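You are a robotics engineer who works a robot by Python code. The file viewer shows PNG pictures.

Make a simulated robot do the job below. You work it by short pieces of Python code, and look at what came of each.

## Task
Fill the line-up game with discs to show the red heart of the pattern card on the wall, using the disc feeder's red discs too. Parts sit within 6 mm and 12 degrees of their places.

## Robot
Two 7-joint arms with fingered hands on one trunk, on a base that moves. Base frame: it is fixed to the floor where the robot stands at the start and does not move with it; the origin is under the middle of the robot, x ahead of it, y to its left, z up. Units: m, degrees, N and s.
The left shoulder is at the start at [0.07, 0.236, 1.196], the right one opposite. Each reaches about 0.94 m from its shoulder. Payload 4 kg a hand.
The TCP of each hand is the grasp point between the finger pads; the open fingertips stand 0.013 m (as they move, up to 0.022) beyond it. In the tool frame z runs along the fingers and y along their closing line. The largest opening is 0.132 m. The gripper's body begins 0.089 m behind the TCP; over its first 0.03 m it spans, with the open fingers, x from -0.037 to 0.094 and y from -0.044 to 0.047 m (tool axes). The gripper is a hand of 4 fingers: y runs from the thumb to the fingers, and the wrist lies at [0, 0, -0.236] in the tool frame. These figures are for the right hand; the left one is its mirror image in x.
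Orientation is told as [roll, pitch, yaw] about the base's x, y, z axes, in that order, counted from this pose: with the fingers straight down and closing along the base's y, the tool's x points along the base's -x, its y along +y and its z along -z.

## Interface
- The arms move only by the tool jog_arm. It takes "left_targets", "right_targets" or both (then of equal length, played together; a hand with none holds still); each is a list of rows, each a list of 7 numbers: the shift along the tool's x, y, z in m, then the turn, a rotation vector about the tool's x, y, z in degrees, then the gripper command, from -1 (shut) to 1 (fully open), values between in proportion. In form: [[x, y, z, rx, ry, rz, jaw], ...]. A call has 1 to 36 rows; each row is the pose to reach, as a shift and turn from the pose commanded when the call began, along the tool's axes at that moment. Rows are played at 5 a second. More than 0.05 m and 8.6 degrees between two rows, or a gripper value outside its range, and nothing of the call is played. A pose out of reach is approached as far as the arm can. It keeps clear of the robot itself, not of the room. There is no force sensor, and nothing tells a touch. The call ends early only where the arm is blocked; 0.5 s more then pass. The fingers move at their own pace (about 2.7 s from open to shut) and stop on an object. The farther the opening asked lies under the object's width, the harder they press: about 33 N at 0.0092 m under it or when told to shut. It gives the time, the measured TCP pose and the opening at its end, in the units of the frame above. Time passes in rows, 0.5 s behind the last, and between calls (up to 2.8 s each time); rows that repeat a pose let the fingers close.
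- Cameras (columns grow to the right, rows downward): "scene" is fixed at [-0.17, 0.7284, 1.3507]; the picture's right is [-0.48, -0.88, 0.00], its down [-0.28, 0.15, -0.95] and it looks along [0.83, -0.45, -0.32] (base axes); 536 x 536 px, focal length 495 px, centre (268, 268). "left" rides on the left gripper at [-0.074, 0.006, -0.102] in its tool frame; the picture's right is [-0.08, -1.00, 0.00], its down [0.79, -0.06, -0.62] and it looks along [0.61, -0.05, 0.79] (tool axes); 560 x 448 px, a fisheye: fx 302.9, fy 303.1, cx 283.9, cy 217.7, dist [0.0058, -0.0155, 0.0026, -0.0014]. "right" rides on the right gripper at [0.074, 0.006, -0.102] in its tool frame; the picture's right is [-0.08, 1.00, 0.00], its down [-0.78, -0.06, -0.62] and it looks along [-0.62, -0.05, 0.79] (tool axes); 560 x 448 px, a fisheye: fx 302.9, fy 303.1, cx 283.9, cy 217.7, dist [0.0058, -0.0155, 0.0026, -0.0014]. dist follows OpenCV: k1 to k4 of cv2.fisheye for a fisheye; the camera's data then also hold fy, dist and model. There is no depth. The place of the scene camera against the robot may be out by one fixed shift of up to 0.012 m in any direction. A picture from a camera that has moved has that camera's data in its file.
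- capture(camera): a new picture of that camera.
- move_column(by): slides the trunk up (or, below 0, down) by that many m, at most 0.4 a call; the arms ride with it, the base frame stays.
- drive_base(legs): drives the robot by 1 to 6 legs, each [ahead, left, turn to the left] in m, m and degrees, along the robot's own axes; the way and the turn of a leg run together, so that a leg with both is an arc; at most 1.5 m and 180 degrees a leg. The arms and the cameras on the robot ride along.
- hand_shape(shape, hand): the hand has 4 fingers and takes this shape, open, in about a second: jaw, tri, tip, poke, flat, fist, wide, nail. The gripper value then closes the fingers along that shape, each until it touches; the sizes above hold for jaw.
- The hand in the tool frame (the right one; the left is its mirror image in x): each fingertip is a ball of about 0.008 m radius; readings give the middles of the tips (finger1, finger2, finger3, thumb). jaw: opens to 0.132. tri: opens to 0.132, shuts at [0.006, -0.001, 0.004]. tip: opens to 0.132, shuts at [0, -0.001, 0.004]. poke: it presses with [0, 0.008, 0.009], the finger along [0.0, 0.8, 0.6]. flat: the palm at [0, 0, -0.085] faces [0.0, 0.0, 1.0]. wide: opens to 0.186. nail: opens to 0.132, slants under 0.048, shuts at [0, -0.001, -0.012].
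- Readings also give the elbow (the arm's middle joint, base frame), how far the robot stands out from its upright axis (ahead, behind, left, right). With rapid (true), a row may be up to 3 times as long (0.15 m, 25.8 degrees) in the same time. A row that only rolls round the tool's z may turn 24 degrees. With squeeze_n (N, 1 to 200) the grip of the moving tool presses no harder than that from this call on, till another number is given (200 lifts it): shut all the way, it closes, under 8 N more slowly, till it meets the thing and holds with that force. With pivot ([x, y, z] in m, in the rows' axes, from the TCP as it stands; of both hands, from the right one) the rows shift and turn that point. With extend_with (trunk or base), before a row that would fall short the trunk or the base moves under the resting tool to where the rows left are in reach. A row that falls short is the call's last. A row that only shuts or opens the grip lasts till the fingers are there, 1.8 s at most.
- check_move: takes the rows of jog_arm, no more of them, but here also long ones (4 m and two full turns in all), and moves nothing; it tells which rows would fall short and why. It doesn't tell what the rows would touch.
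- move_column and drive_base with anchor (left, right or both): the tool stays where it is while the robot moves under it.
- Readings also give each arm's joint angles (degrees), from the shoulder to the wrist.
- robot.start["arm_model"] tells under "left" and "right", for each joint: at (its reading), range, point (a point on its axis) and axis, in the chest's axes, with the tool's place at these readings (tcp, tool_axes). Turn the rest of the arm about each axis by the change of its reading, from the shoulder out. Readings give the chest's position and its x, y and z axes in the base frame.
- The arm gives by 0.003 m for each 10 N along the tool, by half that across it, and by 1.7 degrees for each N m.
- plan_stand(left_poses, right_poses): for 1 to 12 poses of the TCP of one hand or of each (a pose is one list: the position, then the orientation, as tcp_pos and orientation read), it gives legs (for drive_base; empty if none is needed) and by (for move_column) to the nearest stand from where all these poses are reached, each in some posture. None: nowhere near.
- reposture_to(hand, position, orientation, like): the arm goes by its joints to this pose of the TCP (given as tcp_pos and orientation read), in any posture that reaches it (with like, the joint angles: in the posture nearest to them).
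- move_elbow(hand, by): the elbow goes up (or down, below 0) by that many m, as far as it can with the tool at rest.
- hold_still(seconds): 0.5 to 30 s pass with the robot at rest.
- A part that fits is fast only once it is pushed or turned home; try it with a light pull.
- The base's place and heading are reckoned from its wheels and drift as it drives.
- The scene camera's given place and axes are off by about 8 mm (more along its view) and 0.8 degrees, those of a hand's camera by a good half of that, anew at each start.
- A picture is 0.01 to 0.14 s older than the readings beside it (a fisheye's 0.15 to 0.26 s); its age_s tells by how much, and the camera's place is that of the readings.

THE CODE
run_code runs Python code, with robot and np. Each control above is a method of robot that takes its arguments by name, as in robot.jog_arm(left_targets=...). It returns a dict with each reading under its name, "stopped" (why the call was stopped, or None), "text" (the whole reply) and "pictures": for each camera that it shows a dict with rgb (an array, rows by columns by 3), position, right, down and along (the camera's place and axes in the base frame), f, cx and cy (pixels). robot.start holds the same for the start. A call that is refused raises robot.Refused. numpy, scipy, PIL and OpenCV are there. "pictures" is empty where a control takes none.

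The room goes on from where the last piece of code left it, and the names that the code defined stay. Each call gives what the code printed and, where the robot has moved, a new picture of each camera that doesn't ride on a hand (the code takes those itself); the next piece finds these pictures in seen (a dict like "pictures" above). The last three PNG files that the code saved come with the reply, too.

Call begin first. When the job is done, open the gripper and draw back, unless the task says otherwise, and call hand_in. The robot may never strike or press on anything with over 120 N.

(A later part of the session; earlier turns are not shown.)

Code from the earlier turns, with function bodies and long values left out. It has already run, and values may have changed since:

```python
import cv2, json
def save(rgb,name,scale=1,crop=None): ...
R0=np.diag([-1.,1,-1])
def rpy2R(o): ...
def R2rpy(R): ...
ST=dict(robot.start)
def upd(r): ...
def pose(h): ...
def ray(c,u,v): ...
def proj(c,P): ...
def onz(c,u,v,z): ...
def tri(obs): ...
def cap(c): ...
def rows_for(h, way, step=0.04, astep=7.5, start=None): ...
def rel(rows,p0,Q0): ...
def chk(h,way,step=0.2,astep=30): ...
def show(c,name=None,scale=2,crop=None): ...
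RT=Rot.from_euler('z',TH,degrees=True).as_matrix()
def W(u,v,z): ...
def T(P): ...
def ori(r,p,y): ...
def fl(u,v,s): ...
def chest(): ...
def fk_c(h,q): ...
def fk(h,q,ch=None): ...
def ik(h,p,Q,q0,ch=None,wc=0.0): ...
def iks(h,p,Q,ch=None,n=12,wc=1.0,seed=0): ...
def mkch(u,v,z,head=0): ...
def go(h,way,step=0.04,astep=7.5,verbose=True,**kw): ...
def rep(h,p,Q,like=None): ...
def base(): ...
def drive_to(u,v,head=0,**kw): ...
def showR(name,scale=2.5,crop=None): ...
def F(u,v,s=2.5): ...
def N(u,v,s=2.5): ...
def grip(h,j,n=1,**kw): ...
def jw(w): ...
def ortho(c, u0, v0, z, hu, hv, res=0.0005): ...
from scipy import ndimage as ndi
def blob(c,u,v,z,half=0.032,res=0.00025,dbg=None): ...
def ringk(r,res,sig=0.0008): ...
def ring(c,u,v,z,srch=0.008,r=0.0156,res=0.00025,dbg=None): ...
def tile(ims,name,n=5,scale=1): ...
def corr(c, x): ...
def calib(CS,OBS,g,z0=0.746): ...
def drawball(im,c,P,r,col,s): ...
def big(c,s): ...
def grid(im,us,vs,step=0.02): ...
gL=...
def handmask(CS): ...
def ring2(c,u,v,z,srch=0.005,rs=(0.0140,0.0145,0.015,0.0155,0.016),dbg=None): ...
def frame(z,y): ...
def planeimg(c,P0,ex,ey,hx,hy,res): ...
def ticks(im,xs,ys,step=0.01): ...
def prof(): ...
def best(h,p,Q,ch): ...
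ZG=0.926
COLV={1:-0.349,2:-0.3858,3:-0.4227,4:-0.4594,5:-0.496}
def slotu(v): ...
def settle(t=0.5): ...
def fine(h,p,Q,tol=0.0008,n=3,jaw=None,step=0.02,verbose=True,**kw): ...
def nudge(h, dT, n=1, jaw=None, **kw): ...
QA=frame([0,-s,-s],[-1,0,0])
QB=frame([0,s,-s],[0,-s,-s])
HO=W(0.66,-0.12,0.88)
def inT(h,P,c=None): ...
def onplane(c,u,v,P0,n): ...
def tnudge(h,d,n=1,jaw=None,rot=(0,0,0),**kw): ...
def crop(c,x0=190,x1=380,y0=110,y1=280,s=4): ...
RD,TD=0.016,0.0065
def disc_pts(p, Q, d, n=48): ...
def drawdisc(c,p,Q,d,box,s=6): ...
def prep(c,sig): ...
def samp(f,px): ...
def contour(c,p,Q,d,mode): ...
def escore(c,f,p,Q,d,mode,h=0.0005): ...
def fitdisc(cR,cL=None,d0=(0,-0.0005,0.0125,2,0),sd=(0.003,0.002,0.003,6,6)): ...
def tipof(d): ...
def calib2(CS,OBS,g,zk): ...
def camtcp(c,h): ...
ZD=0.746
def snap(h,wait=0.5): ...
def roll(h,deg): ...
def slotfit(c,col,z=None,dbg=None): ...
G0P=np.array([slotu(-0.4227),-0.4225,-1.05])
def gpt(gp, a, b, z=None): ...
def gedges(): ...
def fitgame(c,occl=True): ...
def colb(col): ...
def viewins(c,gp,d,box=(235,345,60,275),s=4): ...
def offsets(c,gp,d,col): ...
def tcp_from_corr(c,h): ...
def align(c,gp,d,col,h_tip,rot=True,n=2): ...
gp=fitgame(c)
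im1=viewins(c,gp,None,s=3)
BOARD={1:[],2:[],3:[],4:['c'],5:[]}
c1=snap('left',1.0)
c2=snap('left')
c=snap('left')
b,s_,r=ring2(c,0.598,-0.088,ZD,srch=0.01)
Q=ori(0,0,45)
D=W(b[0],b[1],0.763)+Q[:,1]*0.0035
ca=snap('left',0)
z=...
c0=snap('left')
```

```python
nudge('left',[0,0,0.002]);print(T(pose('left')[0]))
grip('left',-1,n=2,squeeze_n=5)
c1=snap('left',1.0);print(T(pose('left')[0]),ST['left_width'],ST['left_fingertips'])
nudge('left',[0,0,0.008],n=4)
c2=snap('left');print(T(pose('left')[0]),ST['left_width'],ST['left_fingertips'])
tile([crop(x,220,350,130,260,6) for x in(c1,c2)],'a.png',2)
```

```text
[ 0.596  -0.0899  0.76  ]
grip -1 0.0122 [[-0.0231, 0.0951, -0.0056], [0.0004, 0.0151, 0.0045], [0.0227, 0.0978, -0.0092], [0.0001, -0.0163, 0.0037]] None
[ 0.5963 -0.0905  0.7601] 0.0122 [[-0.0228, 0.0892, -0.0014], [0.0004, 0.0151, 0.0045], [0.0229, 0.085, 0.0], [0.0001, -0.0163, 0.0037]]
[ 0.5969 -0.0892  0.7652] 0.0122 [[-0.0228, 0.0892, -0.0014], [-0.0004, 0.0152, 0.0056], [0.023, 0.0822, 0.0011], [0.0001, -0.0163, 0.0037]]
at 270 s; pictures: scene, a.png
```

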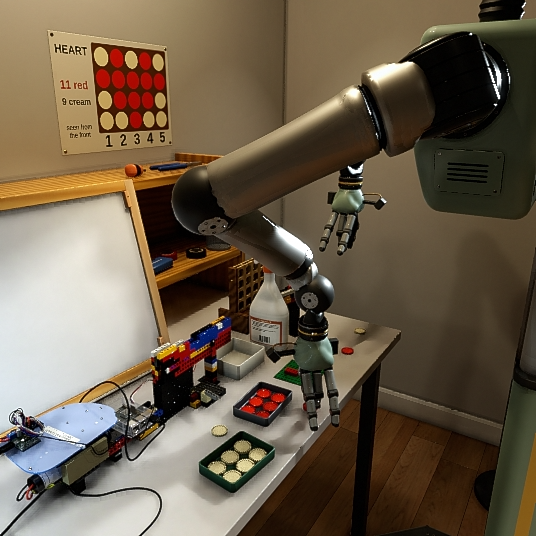

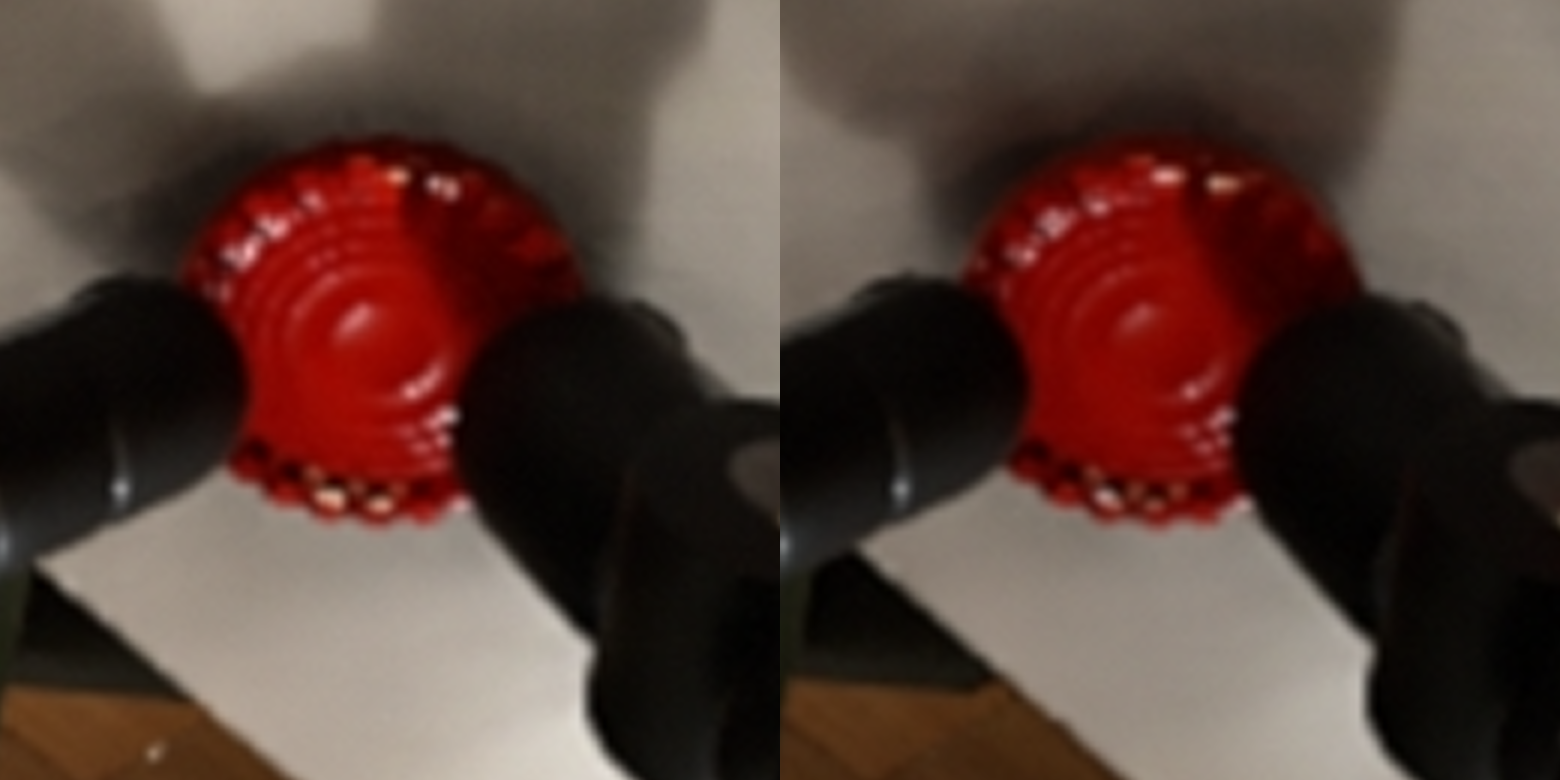

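```python
def fakecam(c):
    p,Q=c['tcp'];M=RT@R0@Q.T;d=dict(c)
    d['position']=M@(c['position']-p)
    for k in('right','down','along'): d[k]=M@c[k]
    return d
def ring_in_hand(c,ztop,dbg=None):
    b,s_,r=ring2(fakecam(c),0.0,-0.0025,-ztop,srch=0.006,rs=(0.014,0.0145,0.015),dbg=dbg)
    return np.array([-b[0],b[1],ztop]),s_,r
def to_handover(ztop):
    p,Q=pose('left');t=T(p)
    zc=ztop+TD/2
    go('left',[(W(t[0],t[1],max(t[2],0.81)),None),(W(0.65,-0.05,0.87),ori(0,0,80)),(HO-QA[:,2]*zc,QA)],step=0.02,astep=6)
def B_approach():
    # from a fingers-down pose near (0.68,-0.45,1.0)
    p,Q=pose('right');yaw=R2rpy(RT.T@Q)[2]
    go('right',[(W(0.64,-0.42,1.0),ori(0,0,yaw),jw(0.018))],verbose=False)
    roll('right',-(160-yaw))
    go('right',[(HO-0.11*QB[:,2]+W(-0.02,-0.02,0),QB),(HO-0.045*QB[:,2],QB)])
to_handover(0.0133);print(ST['left_width'])
B_approach()
cR=snap('right');cL=snap('left',0)
dbg=[];dl,s_,r=ring_in_hand(cL,0.0135,dbg);print(dl,s_,r)
pA,QAm=cL['tcp'];Cw=pA+QAm@(dl+[0,0,TD/2]);d0=inT('right',Cw,cR);print(d0)
d,sv,_=fitdisc(cR,None,d0=np.r_[d0,0,0],sd=(0.001,0.003,0.0015,3,3));print(d,sv)
save(drawdisc(cR,*cR['tcp'],d,(210,360,100,250),5),'a.png');save(crop(cL),'b.png');save(dbg[0],'c.png')
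```

```text
left T [ 0.6573 -0.1084  0.8933] [-0.5 45.  89.8] err [-2.7 -0.1  1.6] 0.4 w 0.0123 q [  60   62 -105  117  -24    3  -50] t 273.5
0.0123
right T [ 0.663  -0.1523  0.9116] [-45.    0.1 179.8] err [ 3.  -0.5 -0.2] 0.2 w 0.0186 q [  74   35 -119  115  -16  -10 -120] t 278.8
[ 0.0021 -0.0067  0.0135] 0.11096005370257173 0.015
[0.0006 0.0001 0.0419]
[-0.0016 -0.0001  0.0411 -0.7459  0.7945] 51.048979790573796
at 279 s; pictures: scene, a.png, b.png, c.png
```

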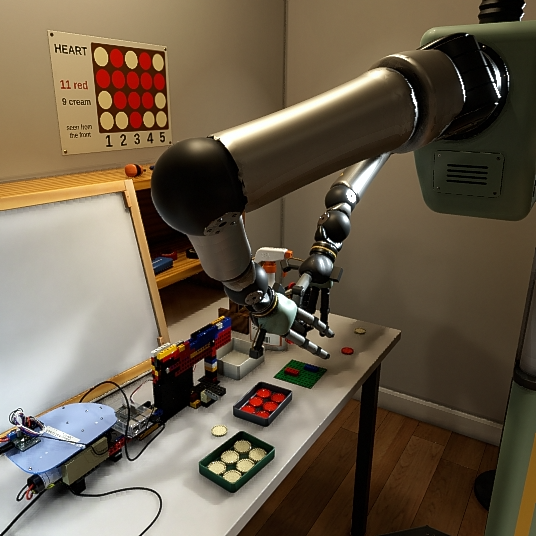

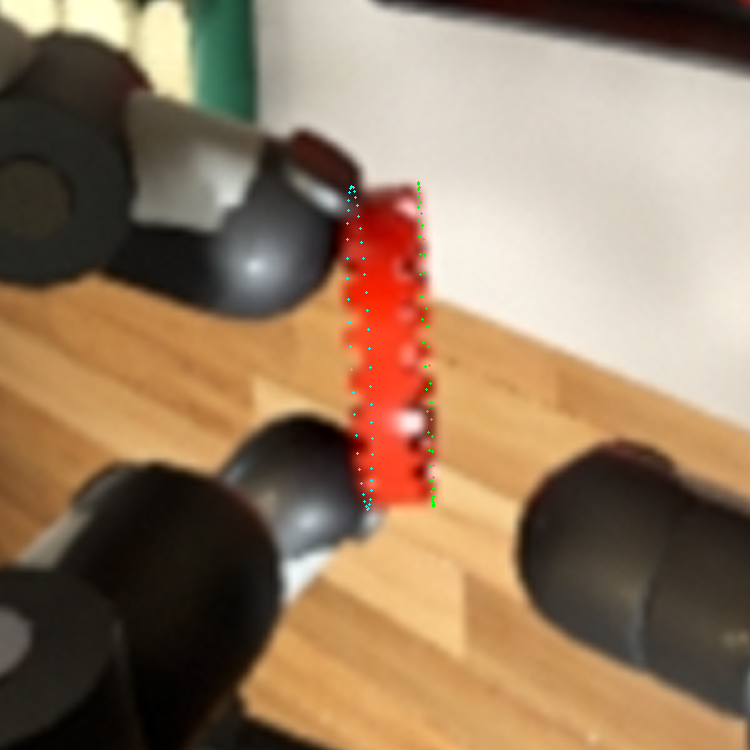

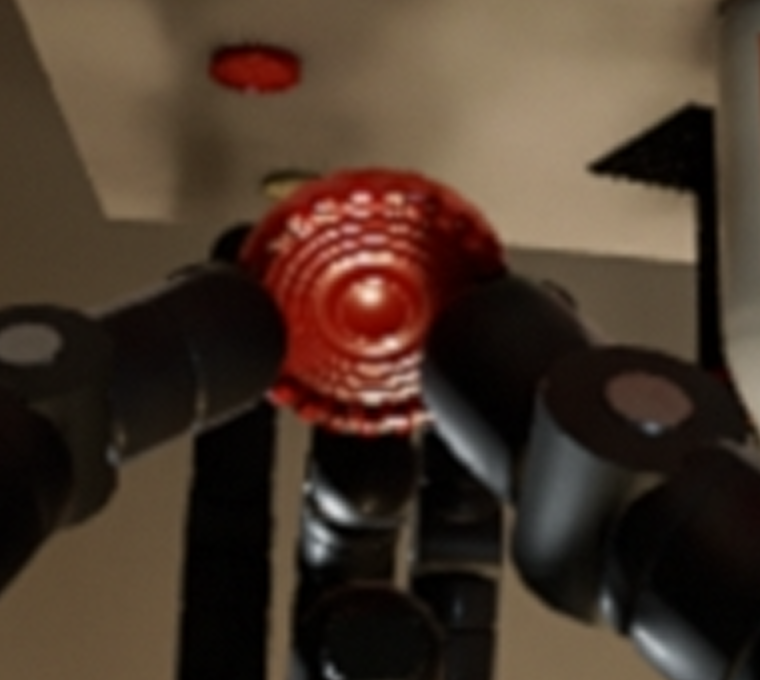

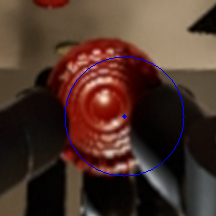

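```python
def disc_in_A(c,ztop,y0=-0.0018):
    p,Q=c['tcp'];sgn=-1 if c['hand']=='left' else 1
    t1=np.radians(np.linspace(-60,60,40));t2=np.radians(180+np.linspace(-32,32,24))
    N1=np.stack([sgn*np.cos(t1),np.sin(t1),0*t1],1);N2=np.stack([sgn*np.cos(t2),np.sin(t2),0*t2],1)
    Nn=np.vstack([N1,N2]);P=np.vstack([N1*RD+[0,0,ztop+TD-0.0005],N2*RD+[0,0,ztop]])
    f=prep(c,0.8);best=None
    for x in np.arange(-0.006,0.0061,0.00025):
        for y in y0+np.arange(-0.002,0.0021,0.00025):
            PP=P+[x,y,0]
            g=np.linalg.norm(samp(f,proj(c,(PP-Nn*0.0006)@Q.T+p))-samp(f,proj(c,(PP+Nn*0.0006)@Q.T+p)),axis=1)
            v=(np.minimum(g,0.3)**0.7).sum()-0.5*((y-y0)/0.001)**2*0.5-0.5*(x/0.003)**2*0.5
            if best is None or v>best[0]: best=(v,x,y)
    im=big(c,4)
    for q in np.round((proj(c,(P+[best[1],best[2],0])@Q.T+p)+.5)*4-.5).astype(int): cv2.circle(im,tuple(map(int,q)),1,(0,255,255),-1)
    return np.array([best[1],best[2],ztop+TD/2]),best[0],im[130*4:280*4,215*4:355*4]
def ho_measure(ztop,dl=None):
    cR=snap('right');cL=snap('left',0);imL=crop(cL,215,355,130,280,4)
    if dl is None: dl,sv,imL=disc_in_A(cL,ztop)
    pA,QAm=cL['tcp'];d0=inT('right',pA+QAm@dl,cR)
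    d,sv,_=fitdisc(cR,None,d0=np.r_[d0,0,0],sd=(0.0008,0.003,0.0008,2,2))
    print('in A',dl,'pred in B',d0,'fit',d,round(sv))
    return dl,d,np.hstack([drawdisc(cR,*cR['tcp'],d,(215,355,110,260),4),imL])
dl,d,im1=ho_measure(0.0135)
def ho_target(dl,zgrip=0.0155): return np.array([-dl[1]*0.6,0.0008,zgrip])
tg=ho_target(dl)
tnudge('right',d[:3]-tg-[0,0,0.008],n=3)
_,d,im2=ho_measure(0.0135,dl)
tnudge('right',d[:3]-tg,n=2)
_,d,im3=ho_measure(0.0135,dl)
tile([im1,im3],'a.png',1);print(ST['left_width'],ST['right_fingertips'])
```

```text
in A [ 0.0015 -0.0026  0.0168] pred in B [-0.0026  0.0005  0.0413] fit [-0.0015 -0.0005  0.0423 -0.7505 -0.107 ] 50
in A [ 0.0015 -0.0026  0.0168] pred in B [-0.0007  0.0028  0.0223] fit [ 0.0008  0.0016  0.0238 -0.3715  0.6406] 52
in A [ 0.0015 -0.0026  0.0168] pred in B [0.0004 0.0011 0.0148] fit [ 0.0012  0.0006  0.0154 -0.6387  0.7271] 58
0.0123 [[0.0235, 0.0984, -0.009], [-0.0004, 0.0151, 0.0044], [-0.0225, 0.1021, -0.012], [-0.0003, -0.0192, 0.004]]
at 282 s; pictures: scene, a.png
```

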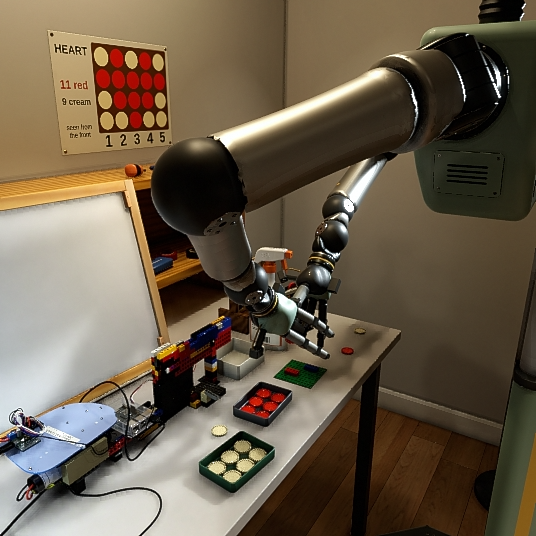

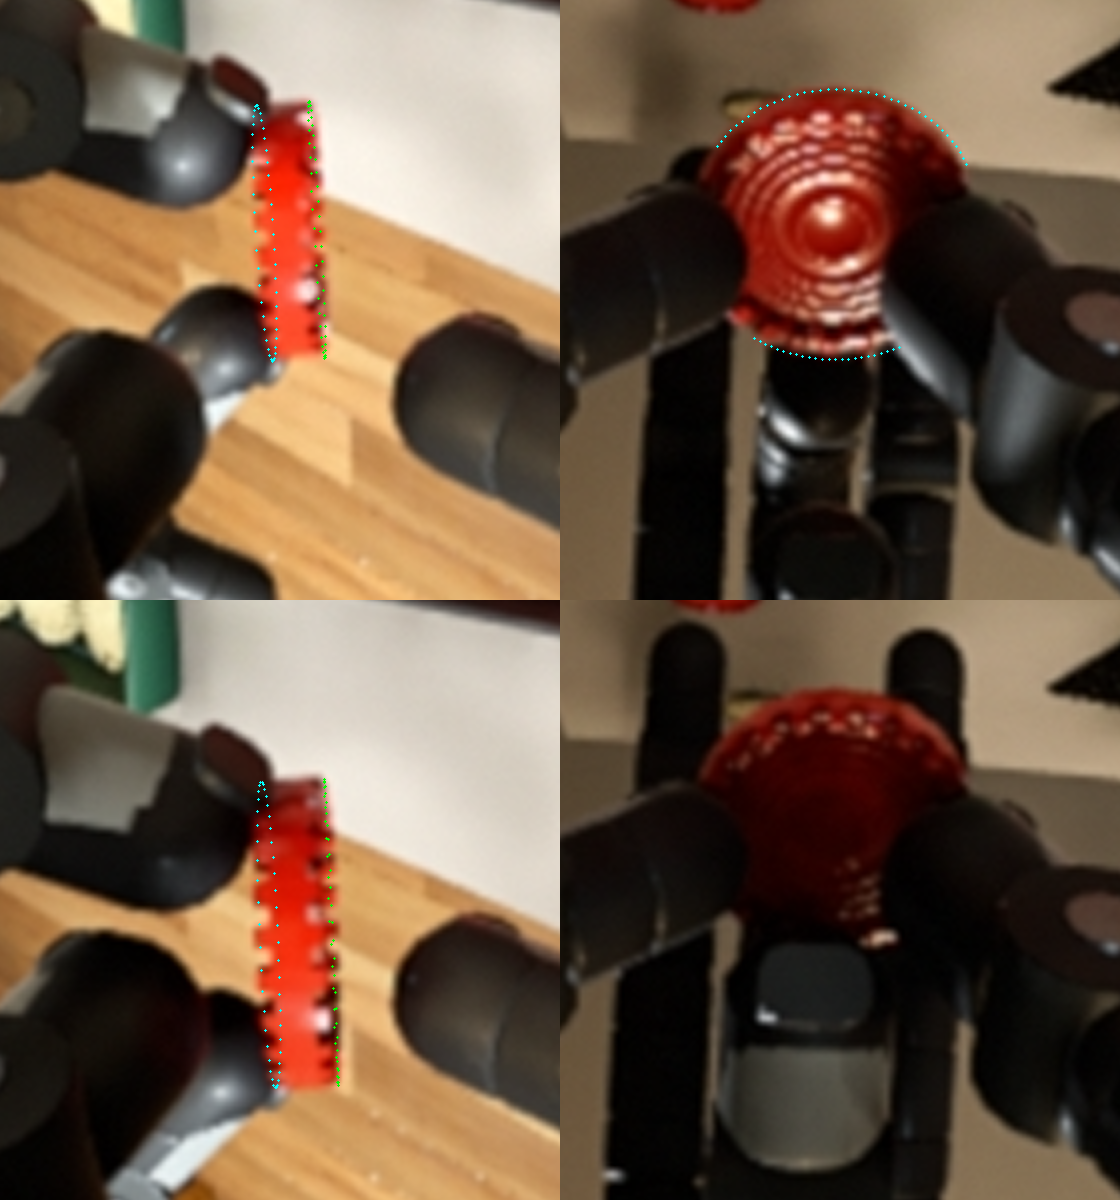

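```python
def ho_target(dl,zgrip=0.0155): return np.array([-dl[1]*0.6,0.0018,zgrip])
tnudge('right',d[:3]-ho_target(dl))
def ho_close():
    grip('right',-1,n=2,squeeze_n=8)
    cR=snap('right');cL=snap('left',0)
    print('B width',ST['right_width'],'A width',ST['left_width'])
    return np.hstack([crop(cR,215,355,110,260,4),crop(cL,215,355,130,280,4)])
def ho_release(wA=0.04):
    grip('left',jw(wA),n=2)
    tnudge('right',[0,0,-0.035],n=3)
    cR=snap('right');cL=snap('left',0)
    d,sv,e=fitdisc(cR,cL,d0=(0.001,0.001,0.015,2,0),sd=(0.002,0.002,0.003,4,2));print('held',d,round(sv),e,ST['right_width'])
    pB,QBm=cR['tcp'];x,y=proj(cL,pB+QBm@d[:3])[0].astype(int)
    return d,np.hstack([drawdisc(cR,pB,QBm,d,(215,355,110,260),4),drawdisc(cL,pB+QBm@np.r_[0,e],QBm,d,(x-70,x+70,y-75,y+75),4)])
im1=ho_close()
if 0.002<ST['right_width']<0.008:
    dB,im2=ho_release();tile([im1,im2],'a.png',1)
else: save(im1,'a.png')
```

```text
grip -1 0.0014 [[0.0225, 0.0909, -0.0023], [0.0003, 0.0087, 0.0049], [-0.0222, 0.0902, -0.0015], [0.0, -0.0106, 0.0028]] None
B width 0.0015 A width 0.0123
at 285 s; pictures: scene, a.png
```

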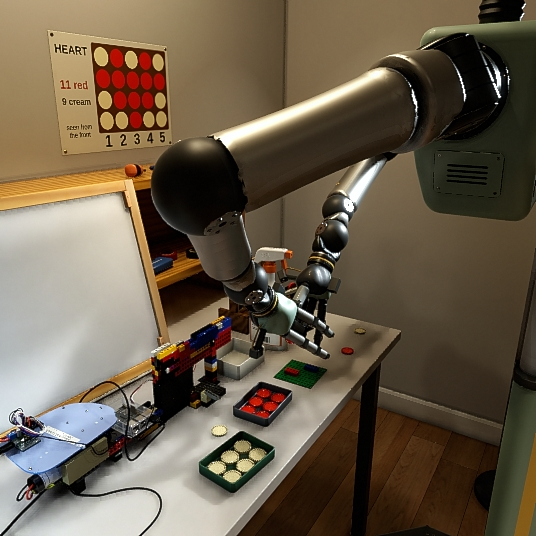

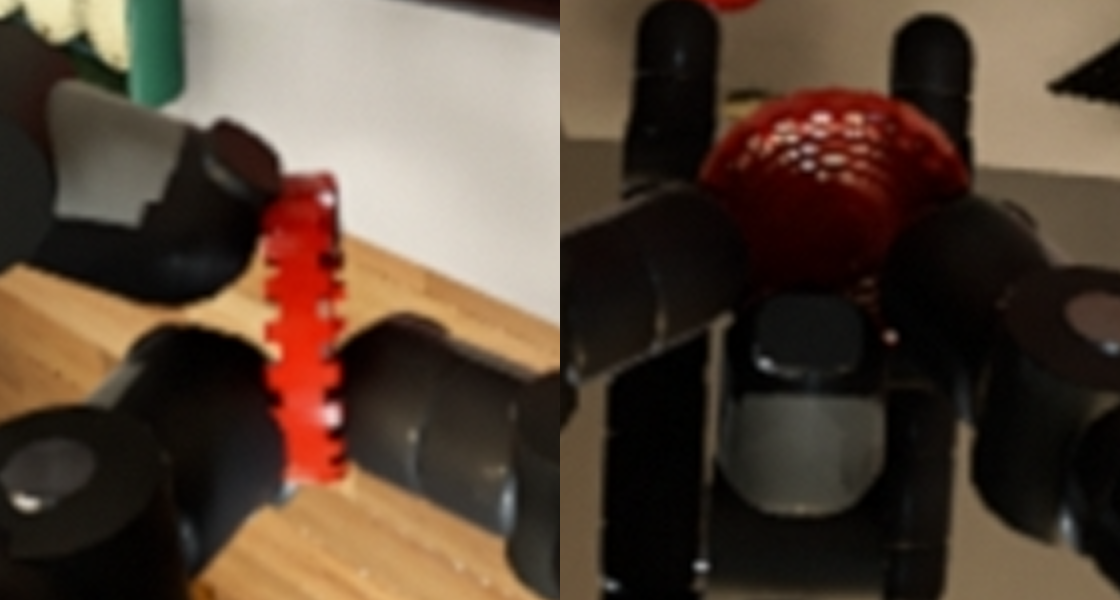

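```python
def tipgap(h): t=np.array(ST[h+'_fingertips']);return t[1,1]-t[3,1]
dB,im2=ho_release();save(im2,'a.png');print(tipgap('right'))
```

```text
grip -0.394 0.0394 [[-0.0237, 0.0976, -0.0083], [-0.0001, 0.0283, 0.005], [0.0234, 0.1022, -0.0117], [-0.001, -0.0294, 0.0038]] None
held [0.0013 0.0009 0.0158 0.8638 0.5109] 79 [-0.0001  0.    ] 0.0015
0.019299999999999998
at 289 s; pictures: scene, a.png
```

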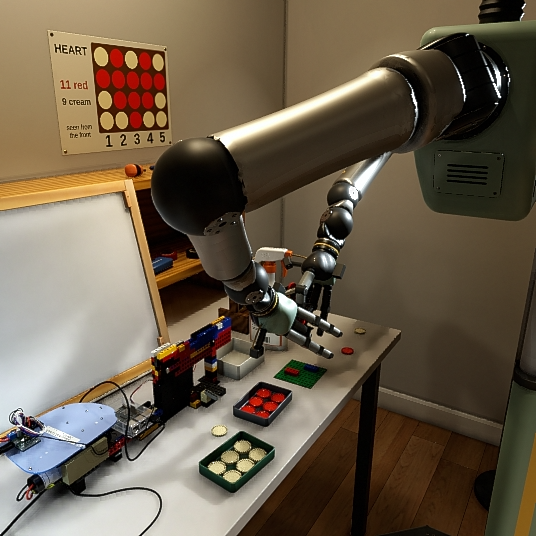

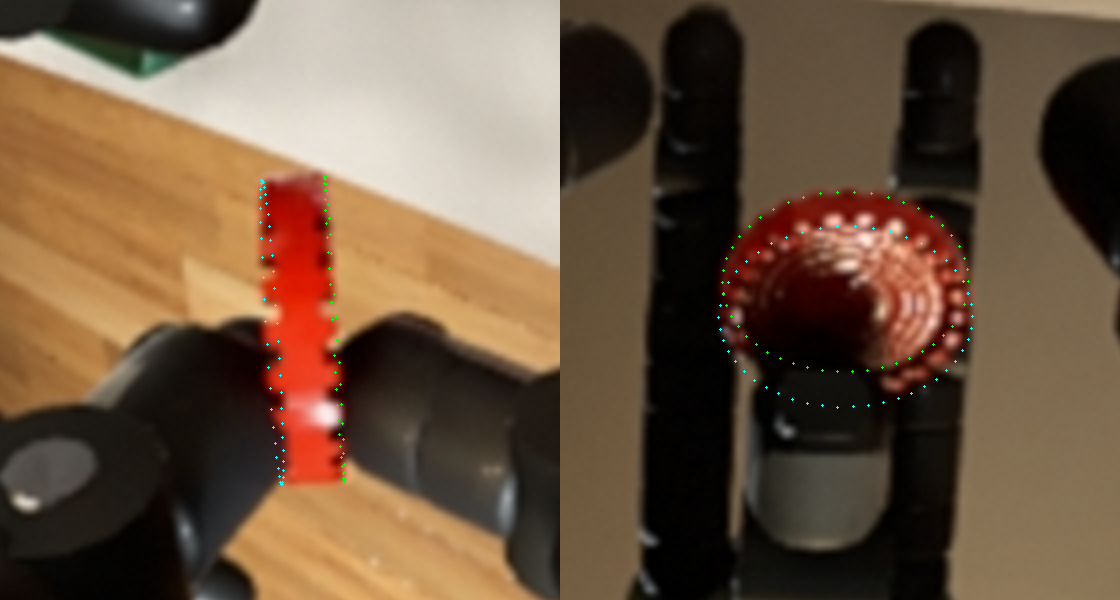

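```python
PAT={1:'ccrc',2:'crrr',3:'rrrc',4:'crrr',5:'ccrc'}
def discshift(c0,c1,d):
    P=np.vstack(disc_pts(*c0['tcp'],np.array(d)));px=proj(c0,P)
    m=np.zeros(c0['rgb'].shape[:2],np.uint8);cv2.fillConvexPoly(m,cv2.convexHull(np.round(px).astype(np.int32)),1)
    ys,xs=np.nonzero(m)
    def hp(c):
        f=np.log(np.asarray(c['rgb']).astype(np.float32)[...,:2].mean(-1)+25);return cv2.GaussianBlur(f,(0,0),0.6)-cv2.GaussianBlur(f,(0,0),3)
    a=hp(c0)[ys,xs];b=hp(c1);best=None
    for dy in np.arange(-8,8.1,.5):
        for dx in np.arange(-3,3.1,.5):
            v=np.corrcoef(a,ndi.map_coordinates(b,[ys+dy,xs+dx],order=1))[0,1]
            if best is None or v>best[0]: best=(round(float(v),2),float(dx),float(dy))
    return best
def B_to_game(col,d):
    go('right',[(W(0.64,-0.30,0.97),None),(W(0.65,-0.43,1.0),ori(0,0,170))],verbose=False)
    roll('right',210)
    v=COLV[col]
    return go('right',[(W(0.76,-0.46,1.03),ori(0,0,-80)),(W(0.94,-0.46,1.02),ori(0,0,-91)),(W(slotu(v),v,1.0),None),(W(slotu(v),v,ZG+d[2]+RD+0.016),None)])
def insert(col,color,d,release=True):
    assert PAT[col][len(BOARD[col])]==color
    c=snap('right');gp=fitgame(c);o=offsets(c,gp,d,col);print('hover',gp,np.round(o[1]*1000,1),np.round(o[2:],1))
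    assert np.abs(gp-G0P)[:2].max()<0.003
    align(c,gp,d,col,0.004,n=3)
    for i in range(3):
        c0=snap('right');gp0=fitgame(c0);o=offsets(c0,gp0,d,col);print('above',np.round(o[1]*1000,1),np.round(o[2:],1))
        if abs(o[1][0])<0.0005 and abs(o[1][1])<0.001: break
        align(c0,gp0,d,col,0.004,rot=False,n=1)
    else:
        c0=snap('right');gp0=fitgame(c0)
    depth=min(0.012,d[2]+RD-0.0145-0.003)
    align(c0,gp0,d,col,-depth,rot=False,n=5)
    c=snap('right');gp=fitgame(c);o=offsets(c,gp,d,col);sh=discshift(c0,c,d)
    print('in',np.round(o[1]*1000,1),np.round(o[2:],1),'shift',sh)
    ims=[viewins(c0,gp0,d,s=3),viewins(c,gp,d,s=3)]
    ok=sh[0]>0.6 and abs(sh[1])<=1 and abs(sh[2])<=1.5 and o[1][2]<-depth+0.002 and abs(o[1][0])<0.0017
    if ok and release:
        grip('right',jw(0.018),n=2);c=snap('right');ims.append(viewins(c,gp,None,s=3));BOARD[col].append(color)
    else: print('NOT RELEASED')
    return ok,np.hstack(ims)
def B_home():
    go('right',[(pose('right')[0]+[0,0,0.07],None),(W(0.93,-0.46,1.03),None),(W(0.76,-0.46,1.03),ori(0,0,-80)),(W(0.68,-0.45,1.0),ori(0,0,0))],verbose=False)
    c=snap('right');return board_view(c)
def board_view(c):
    gp=G0P;im,xs,ys=planeimg(c,gpt(gp,-0.006,0.,0.86),-RT[:,1],np.array([0,0,-1.]),0.11,0.08,0.0004);return im
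B_to_game(3,dB)
ok,im=insert(3,'r',dB);save(im,'a.png')
```

```text
right T [ 0.949  -0.4221  0.9736] [  0.3   0.1 -90.6] err [-1.3  0.6 -0.2] 0.5 w 0.0012 q [  96   20 -119   62  -67   17  134] t 299.0
hover [ 0.9509 -0.4223 -0.9257] [-0.8  2.2 15.2] [-0.5 -0.1]
above [ 0.  -1.3  6.3] [-0.1 -0.2]
above [-0.2  0.4  3.4] [ 0.1 -0.2]
in [  1.    0.2 -11.2] [-0.  -0.2] shift (0.79, 0.0, 0.0)
grip -0.727 0.0187 [[0.0227, 0.1022, -0.0118], [0.0003, 0.0172, 0.0048], [-0.023, 0.0998, -0.0097], [-0.0002, -0.0197, 0.0031]] None
at 306 s; pictures: scene, a.png
```

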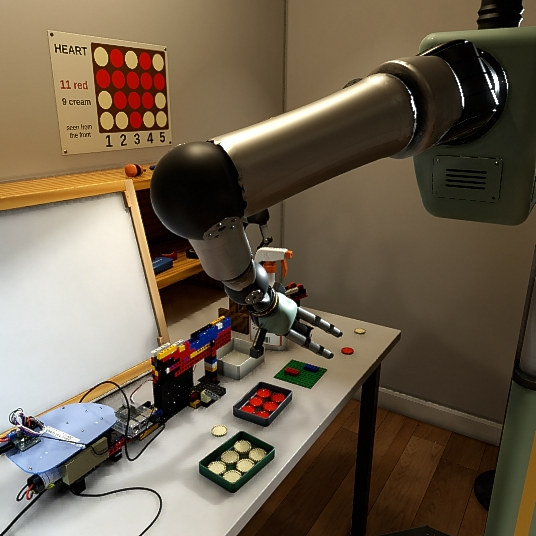

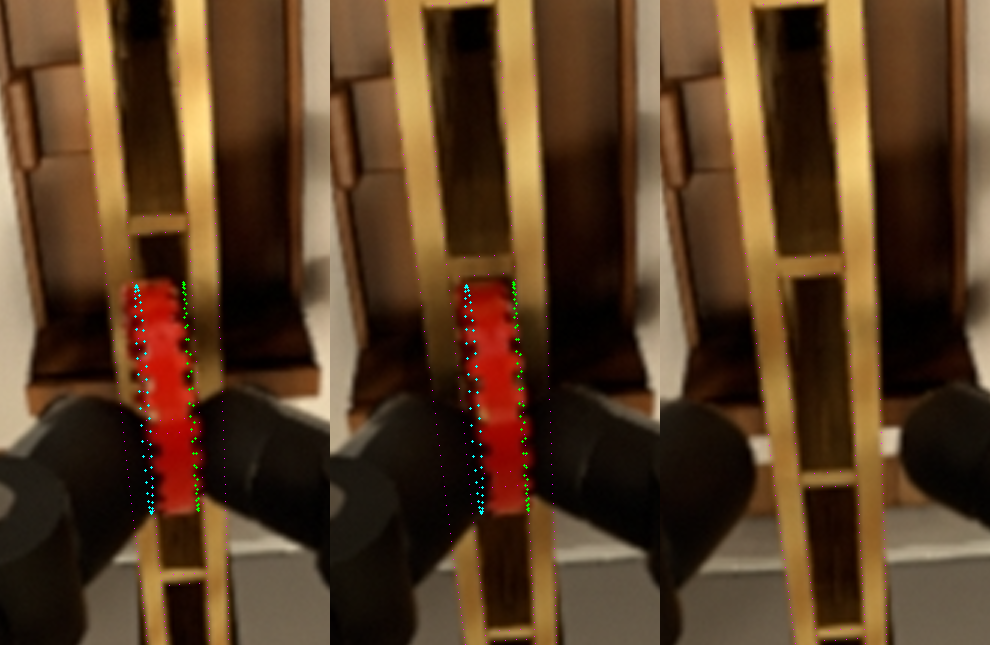

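```python
def B_to_game(col,d):
    go('right',[(W(0.64,-0.30,0.97),None),(W(0.65,-0.43,1.0),ori(0,0,170))],verbose=False)
    roll('right',210)
    v=COLV[col]
    go('right',[(W(0.76,-0.46,1.03),ori(0,0,-80)),(W(0.88,-0.46,1.02),ori(0,0,-91))],verbose=False)
    return B_hover(col,d)
def B_hover(col,d):
    v=COLV[col]
    c=snap('right',1.5)
    d2,sv,_=fitdisc(c,None,d0=d+[0,-0.0003,0,2,0],sd=(0.0005,0.0015,0.001,4,1.5));print('refit',d2,round(sv),'tip',tipof(d2))
    im=viewins(c,G0P+[1,0,0],d2,s=3)
    assert sv>30 and tipgap('right')>0.017
    go('right',[(W(0.94,-0.46,1.02),None),(W(slotu(v),v,1.0),None),(W(slotu(v),v,ZG+d[2]+RD+0.016),None)])
    return d2,im
bv=B_home();save(bv,'a.png')
def hover_disc(h,u,v,yaw,z,zt):
    go(h,[(W(u,v,z),ori(0,0,yaw),jw(0.045))]);c=snap(h);dbg=[]
    b,s_,r=ring2(c,u,v,zt,srch=0.008,dbg=dbg);print('disc',b,round(s_,2),r)
    return b,s_,c,dbg[0]
go('left',[(W(0.66,0.0,0.86),ori(0,0,90))])
b,s_,c,im=hover_disc('left',0.714,0.065,110,0.80,ZD)
save(grid(*ortho(c,0.67,0.05,0.75,0.1,0.13,0.0003)),'b.png');save(im,'c.png')
```

```text
left T [ 0.6621 -0.0002  0.8558] [ 0.  0. 90.] err [ 2.1 -0.2 -4.2] 0.0 w 0.0396 q [  73   47 -110  119  -66  -26  -21] t 312.7
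left T [0.7142 0.0672 0.8029] [  0.4   0.2 109.8] err [0.2 2.2 2.9] 0.5 w 0.0439 q [  69   51 -110  102  -56  -20  -22] t 313.8
disc [0.7162 0.0683 0.746 ] 0.46 0.014
at 314 s; pictures: scene, a.png, b.png, c.png
```

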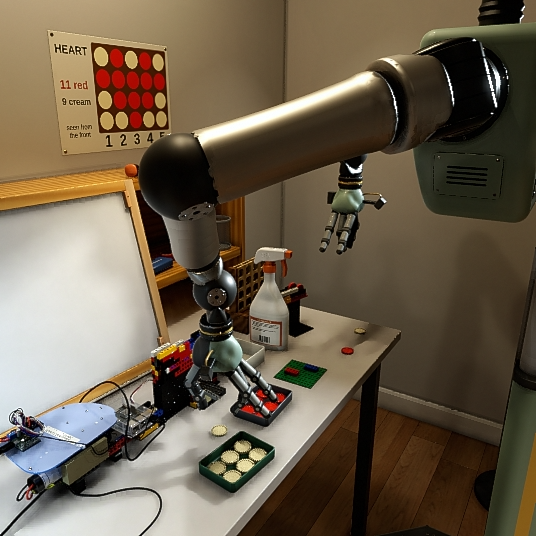

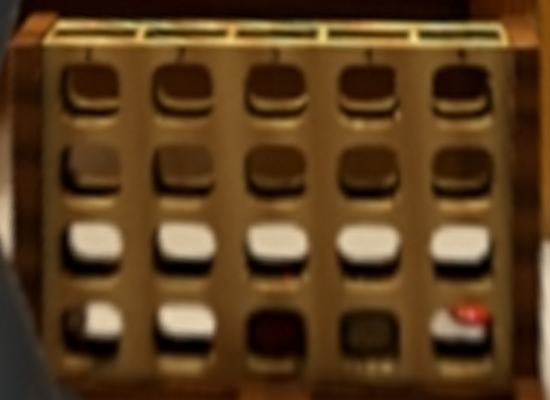

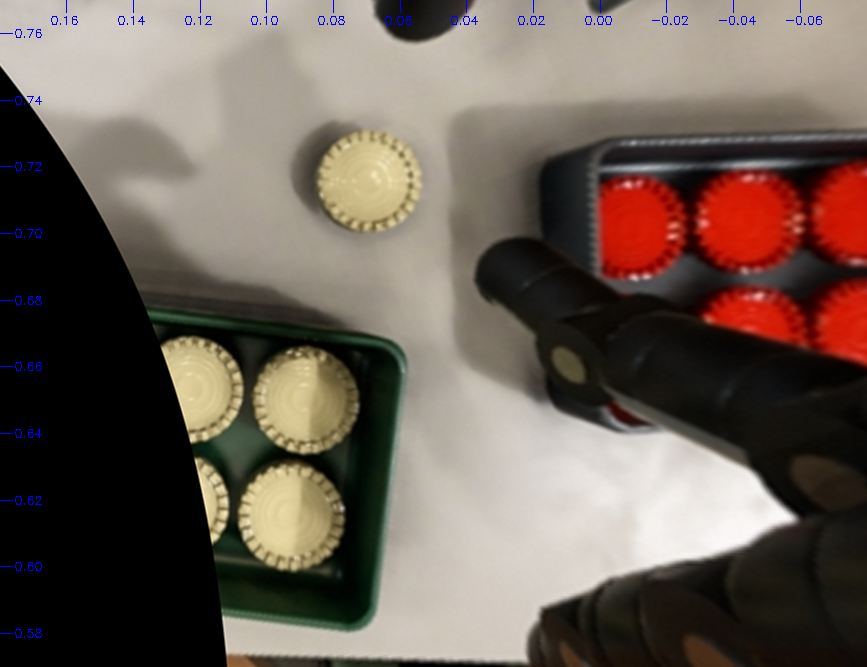

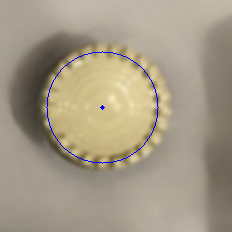

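```python
go('left',[(W(0.66,0.10,0.86),ori(0,0,90)),(W(0.62,0.11,0.85),ori(0,-30,10),jw(0.1))])
cg=snap('left')
go('left',[(W(0.66,-0.04,0.85),ori(0,-30,0))])
cr=snap('left')
ZR=0.7615
save(grid(*ortho(cg,0.635,0.125,ZR,0.065,0.085,0.0002),0.01),'a.png')
save(grid(*ortho(cr,0.685,-0.047,ZR,0.065,0.085,0.0002),0.01),'b.png')
for c,ks in((cg,[k for k in gL if k[0]=='c' and k[1] not in '12']+['cd']),(cr,[k for k in gL if k[0]=='r' and k[1] not in '12'])):
    gL['cd']=[0.618,0.171]
    for k in sorted(ks):
        u,v=gL[k];print(k,ring2(c,u,v-0.003,0.749,srch=0.007))
```

```text
left T [0.6208 0.1087 0.85  ] [  0.  -29.2  11.9] err [ 0.8 -1.3  0. ] 2.1 w 0.1005 q [  70   70 -146  132   24  -62 -172] t 317.7
left T [ 0.6611 -0.0398  0.8499] [  0.2 -30.   -0. ] err [ 1.1  0.2 -0.1] 0.2 w 0.1005 q [  49   53 -107  129  -18  -74 -152] t 320.1
ca (array([0.6559, 0.1704, 0.749 ]), 0.10757256531258769, 0.016)
cb (array([0.6513, 0.1325, 0.749 ]), 0.07278779050549866, 0.016)
cc (array([0.6469, 0.0871, 0.749 ]), 0.08551588886583855, 0.0155)
cd (array([0.6212, 0.1732, 0.749 ]), 0.08036970897612303, 0.0145)
ce (array([0.615 , 0.1376, 0.749 ]), 0.07534410310138667, 0.015)
cf (array([0.6121, 0.0914, 0.749 ]), 0.09880106153948921, 0.015)
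ra (array([ 0.7014, -0.0128,  0.749 ]), 0.20550944674131316, 0.0155)
rb (array([ 0.7035, -0.0483,  0.749 ]), 0.23374550476609007, 0.0155)
rc (array([ 0.7055, -0.0832,  0.749 ]), 0.2516030137379589, 0.015)
rd (array([ 0.6659, -0.0117,  0.749 ]), 0.14529461819647252, 0.0155)
re (array([ 0.668 , -0.0493,  0.749 ]), 0.21666130986708998, 0.015)
rf (array([ 0.6702, -0.0845,  0.749 ]), 0.24809750877636308, 0.015)
at 321 s; pictures: scene, a.png, b.png
```

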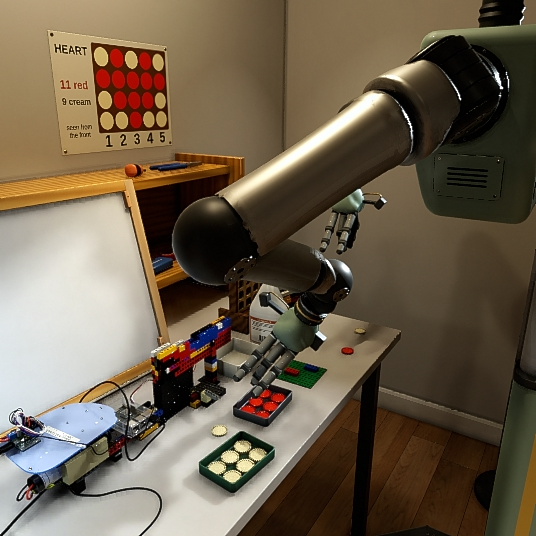

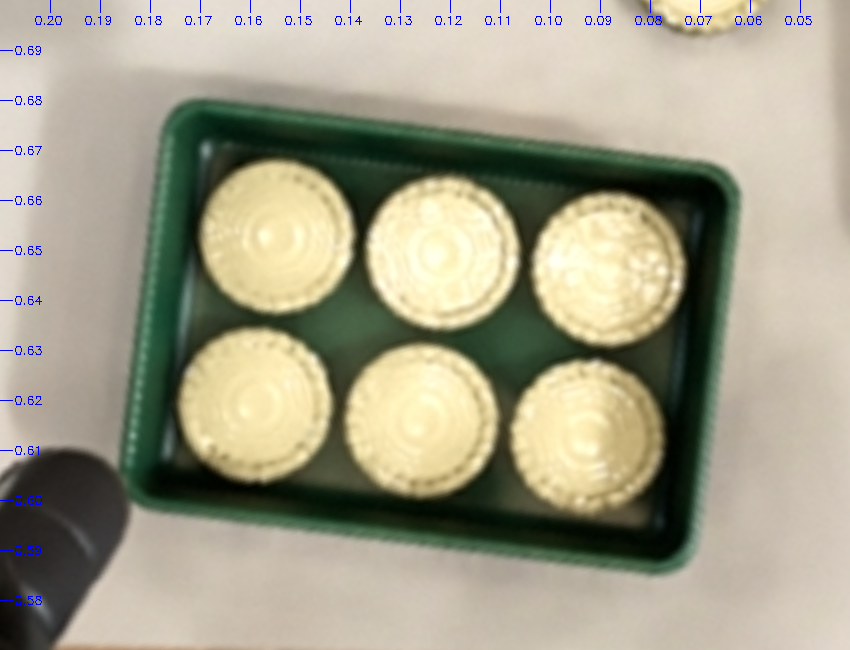

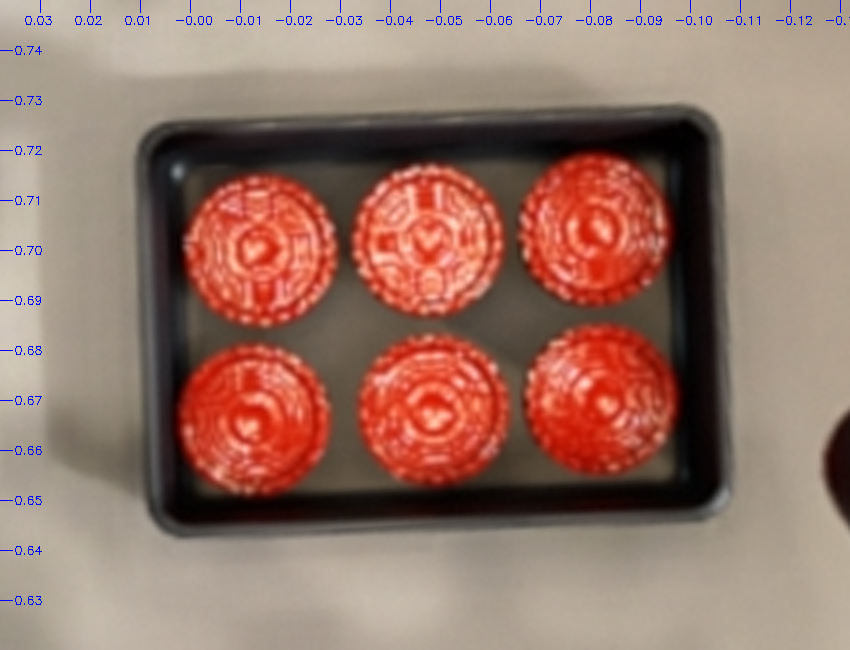

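```python
TRAY={'c':[0.6328,0.124,-7.0],'r':[0.686,-0.0488,2.0]}
def traypt(k,a,b):
    u,v,h=TRAY[k];h=np.radians(h);return np.array([u+a*np.cos(h)-b*np.sin(h),v+a*np.sin(h)+b*np.cos(h)])
def trayab(k,p):
    u,v,h=TRAY[k];h=np.radians(h);du,dv=p[0]-u,p[1]-v;return np.array([du*np.cos(h)+dv*np.sin(h),-du*np.sin(h)+dv*np.cos(h)])
def boxes():
    B=[]
    for k,(u,v,h) in TRAY.items():
        for a,b,ha,hb in((0.04,0,0.0017,0.0585),(-0.04,0,0.0017,0.0585),(0,0.057,0.0415,0.0017),(0,-0.057,0.0415,0.0017)):
            B.append(('tray'+k,*traypt(k,a,b),h,ha,hb,0.7625))
    B+=[('chute',0.84,-0.01,0,0.017,0.125,0.895),('lever',0.795,-0.01,0,0.03,0.04,0.785),('pi',0.85,0.15,0,0.06,0.04,0.81),('blue',0.86,0.29,0,0.075,0.11,0.87),('cable',0.78,0.16,0,0.02,0.05,0.79),
        ('white',0.83,-0.15,0,0.047,0.055,0.78),('plate',0.682,-0.207,0,0.05,0.05,0.756),('bottle',0.81,-0.29,0,0.05,0.03,1.01),('feeder',0.81,-0.41,-12,0.035,0.055,0.895),
        ('game',0.95,-0.4225,-1,0.012,0.106,0.93),('gamebase',0.955,-0.4225,-1,0.05,0.108,0.79),('shelfside',1.25,-0.567,0,0.16,0.01,1.2)]
    return B
def capsule(a,b,ra,rb,n=5): return [(*(np.array(a)+(np.array(b)-np.array(a))*t),ra+(rb-ra)*t) for t in np.linspace(0,1,n)]
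def handsph(h,w0,w1,squeeze=True):
    S=[];lab=[]
    def add(s,l): S.extend(s);lab.extend([l]*len(s))
    for w in(w0,w1):
        ty=-(w/2+0.0103);fy=w/2+0.008
        add(capsule((0,ty,0.0035),(0,ty-0.012,-0.016),0.009,0.0105),'thumb');add(capsule((0,ty-0.012,-0.016),(0,ty-0.032,-0.045),0.0105,0.012),'thumb')
        add(capsule((0,fy,0.005),(0,fy+0.016,-0.011),0.008,0.009),'finger');add(capsule((0,fy+0.016,-0.011),(0,fy+0.028,-0.043),0.009,0.01),'finger')
    for y,z in([(0.102,-0.011),(0.092,-0.003),(0.081,0.002)] if squeeze else [(0.102,-0.011),(0.096,-0.005)]):
        for x in(-0.023,0.023): add(capsule((x,y,z),(x,0.035,-0.09),0.008,0.011,12),'idle')
    sg=-1 if h=='left' else 1
    add([(sg*0.088,0.006,-0.115,0.024)],'cam');add([(-sg*0.055,0,-0.135,0.025),(0,0,-0.12,0.05)],'body')
    return np.array(S),np.array(lab)
def clearance(h,p,Q,w0=0.019,w1=0.012,squeeze=True):
    S,lab=handsph(h,w0,w1,squeeze);P=T(S[:,:3]@Q.T+p);best=(1,None,None)
    for n,u,v,hd,ha,hb,zt in boxes():
        a=np.radians(hd);du,dv=P[:,0]-u,P[:,1]-v
        x=np.abs(du*np.cos(a)+dv*np.sin(a))-ha;y=np.abs(-du*np.sin(a)+dv*np.cos(a))-hb;z=P[:,2]-zt
        dd=np.linalg.norm(np.maximum(np.stack([x,y,z],1),0),axis=1)-S[:,3];i=np.argmin(dd)
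        if dd[i]<best[0]: best=(round(float(dd[i]),4),n,str(lab[i]))
    return best
def pickpose(u,v,zt,yaw):
    Q=ori(0,0,yaw);return W(u,v,zt+0.0138)+Q[:,1]*0.003,Q
def yawscan(h,u,v,zt,rng=range(-30,200,5)):
    return [(y,*clearance(h,*pickpose(u,v,zt,y))) for y in rng]
def find(c,u,v,zt,srch=0.006,dbg=None):
    # outline fit: top circle on the far side, bottom circle on the near side, plus the notch ring
    f=prep(c,0.7);C=W(u,v,zt);o=np.array(c['position'])-C;a0=np.arctan2(o[1],o[0])
    t=np.linspace(0,2*np.pi,72,endpoint=False);Nn=np.stack([np.cos(t),np.sin(t),0*t],1)
    near=np.cos(t-a0)*np.hypot(o[0],o[1])>RD
    P=Nn*(RD-0.0001);P[near,2]=-TD+0.0005;P[~near,2]=-0.0004
    g=np.arange(-srch,srch+1e-6,0.0003);U,V=np.meshgrid(g,g,indexing='ij');D=np.stack([U.ravel(),V.ravel(),0*U.ravel()],1)@RT.T
    PP=(C+D[:,None]+P[None]).reshape(-1,3);NN=np.tile(Nn,(len(D),1))
    a=samp(f,proj(c,PP-NN*0.0006));b=samp(f,proj(c,PP+NN*0.0006))
    gm=np.linalg.norm(a-b,axis=1)+0.7*np.abs((a-b)[:,0]-(a-b)[:,2])
    sc=(np.minimum(gm,0.35)**0.7).reshape(len(D),-1).mean(1);i=np.argmax(sc)
    e=T(C+D[i]);rb,rs,_=ring2(c,e[0],e[1],zt,srch=0.003,rs=(0.014,0.0145))
    out=e if rs<0.25 else (e+2*rb)/3
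    if dbg is not None:
        im,us,vs=ortho(c,u,v,zt,0.04,0.04,0.00025)
        cv2.circle(im,(int(round((vs[0]-out[1])/0.00025)),int(round((us[0]-out[0])/0.00025))),64,(0,0,255),1);dbg.append(im)
    return out,round(float(sc[i]),2),round(rs,2),np.round((rb-e)[:2]*1000,1)
DISC={};dbg=[]
for k,c in(('c',cg),('r',cr)):
    for n,a,b in zip('abcdef',(.018,.018,.018,-.018,-.018,-.018),(.036,0,-.036,.036,0,-.036)):
        o=find(c,*traypt(k,a,b),0.749,dbg=dbg);DISC[k+n]=o[0];print(k+n,o,np.round(trayab(k,o[0])*1000,1))
tile(dbg,'a.png',6,0.8)
print([x for x in yawscan('left',0.716,0.068,ZD) if x[1]>0.002])
for k in('cb','ce','rb','re','ca','cf','ra','rf'):
    print(k,[x for x in yawscan('left',*DISC[k][:2],0.749) if x[1]>-0.0005])
```

```text
ca (array([0.6539, 0.1569, 0.749 ]), 0.48, 0.03, array([-1.1,  1.2])) [16.9 35.3]
cb (array([0.6504, 0.1215, 0.749 ]), 0.48, 0.05, array([-0.5,  0.6])) [17.7 -0.3]
cc (array([0.6469, 0.0864, 0.749 ]), 0.48, 0.08, array([-0.2,  0.9])) [ 18.6 -35.6]
cd (array([0.6181, 0.1616, 0.749 ]), 0.48, 0.07, array([ 1.1, -0.8])) [-19.2  35.6]
ce (array([0.6149, 0.1265, 0.749 ]), 0.48, 0.05, array([0.7, 0.6])) [-18.    0.3]
cf (array([0.6111, 0.0911, 0.749 ]), 0.46, 0.09, array([0.9, 0.5])) [-17.5 -35.3]
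ra (array([ 0.7015, -0.0128,  0.749 ]), 0.41, 0.16, array([-0.4, -0. ])) [16.8 35.4]
rb (array([ 0.704 , -0.0485,  0.749 ]), 0.41, 0.17, array([-0.7,  0.3])) [18.  -0.3]
rc (array([ 0.7061, -0.0844,  0.749 ]), 0.41, 0.24, array([-0.7,  1.4])) [ 18.9 -36.3]
rd (array([ 0.6656, -0.0114,  0.749 ]), 0.41, 0.12, array([ 0.6, -0.4])) [-19.1  38.1]
re (array([ 0.6674, -0.0497,  0.749 ]), 0.37, 0.19, array([0.6, 0.6])) [-18.6  -0.3]
rf (array([ 0.6699, -0.0857,  0.749 ]), 0.4, 0.23, array([0.3, 1.4])) [-17.4 -36.3]
[(25, 0.003, 'trayc', 'idle'), (60, 0.0056, 'trayc', 'idle'), (65, 0.0049, 'trayc', 'idle'), (85, 0.0047, 'trayc', 'idle'), (90, 0.0052, 'trayc', 'finger'), (95, 0.0046, 'trayc', 'idle'), (135, 0.0032, 'trayr', 'idle'), (180, 0.004, 'trayr', 'idle'), (185, 0.0089, 'lever', 'idle')]
cb [(-30, 0.0015, 'trayc', 'finger'), (-25, 0.0037, 'trayc', 'finger'), (-20, 0.006, 'trayc', 'finger'), (-15, 0.0084, 'trayc', 'finger'), (-10, 0.0109, 'trayc', 'finger'), (-5, 0.0106, 'trayc', 'thumb'), (0, 0.0089, 'trayc', 'thumb'), (5, 0.0072, 'trayc', 'thumb'), (10, 0.0042, 'trayc', 'idle'), (15, 0.0009, 'trayc', 'idle'), (150, 0.0008, 'trayc', 'idle'), (155, 0.0041, 'trayc', 'idle'), (160, 0.0066, 'trayr', 'idle'), (165, 0.0046, 'trayr', 'idle'), (170, 0.0045, 'trayr', 'idle'), (175, 0.0047, 'trayr', 'idle'), (180, 0.0053, 'trayr', 'idle'), (185, 0.0063, 'trayr', 'idle'), (190, 0.0042, 'trayc', 'finger'), (195, 0.0019, 'trayc', 'finger')]
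ce [(-30, 0.0008, 'trayc', 'idle'), (-25, 0.0041, 'trayc', 'idle'), (-20, 0.0065, 'trayc', 'thumb'), (-15, 0.0082, 'trayc', 'thumb'), (-10, 0.0099, 'trayc', 'thumb'), (-5, 0.011, 'trayc', 'finger'), (0, 0.0086, 'trayc', 'finger'), (5, 0.0062, 'trayc', 'finger'), (10, 0.0039, 'trayc', 'finger'), (15, 0.0016, 'trayc', 'finger'), (150, 0.0012, 'trayc', 'finger'), (155, 0.0034, 'trayc', 'finger'), (160, 0.0057, 'trayc', 'finger'), (165, 0.0081, 'trayc', 'finger'), (170, 0.0106, 'trayc', 'finger'), (175, 0.0103, 'trayc', 'thumb'), (180, 0.0086, 'trayc', 'thumb'), (185, 0.0069, 'trayc', 'thumb'), (190, 0.0043, 'trayc', 'idle'), (195, 0.001, 'trayc', 'idle')]
rb [(-15, 0.0039, 'trayr', 'finger'), (-10, 0.0063, 'trayr', 'finger'), (-5, 0.0066, 'chute', 'cam'), (0, 0.007, 'chute', 'cam'), (5, 0.006, 'trayc', 'idle'), (10, 0.0072, 'trayc', 'idle'), (15, 0.0066, 'trayr', 'thumb'), (20, 0.0036, 'trayr', 'idle'), (25, 0.0004, 'trayr', 'idle'), (160, 0.0014, 'trayr', 'idle'), (165, 0.0048, 'trayr', 'idle'), (170, 0.0067, 'plate', 'idle'), (175, 0.0074, 'plate', 'idle'), (180, 0.0087, 'plate', 'idle'), (185, 0.0074, 'plate', 'idle'), (190, 0.0067, 'plate', 'idle'), (195, 0.0058, 'trayr', 'finger')]
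re [(-20, 0.001, 'trayr', 'idle'), (-15, 0.0043, 'trayr', 'idle'), (-10, 0.0038, 'trayc', 'idle'), (-5, 0.0045, 'trayc', 'idle'), (0, 0.0059, 'trayc', 'idle'), (5, 0.0082, 'trayc', 'idle'), (10, 0.0047, 'trayc', 'idle'), (15, 0.0038, 'trayc', 'idle'), (20, 0.0029, 'trayr', 'finger'), (25, 0.0007, 'trayr', 'finger'), (160, 0.0011, 'trayr', 'finger'), (165, 0.0033, 'trayr', 'finger'), (170, 0.0057, 'trayr', 'finger'), (175, 0.0065, 'plate', 'idle'), (180, 0.0077, 'plate', 'idle'), (185, 0.0065, 'plate', 'idle'), (190, 0.0058, 'plate', 'idle'), (195, 0.0057, 'plate', 'idle')]
ca []
cf []
ra []
rf []
at 321 s; pictures: a.png
```

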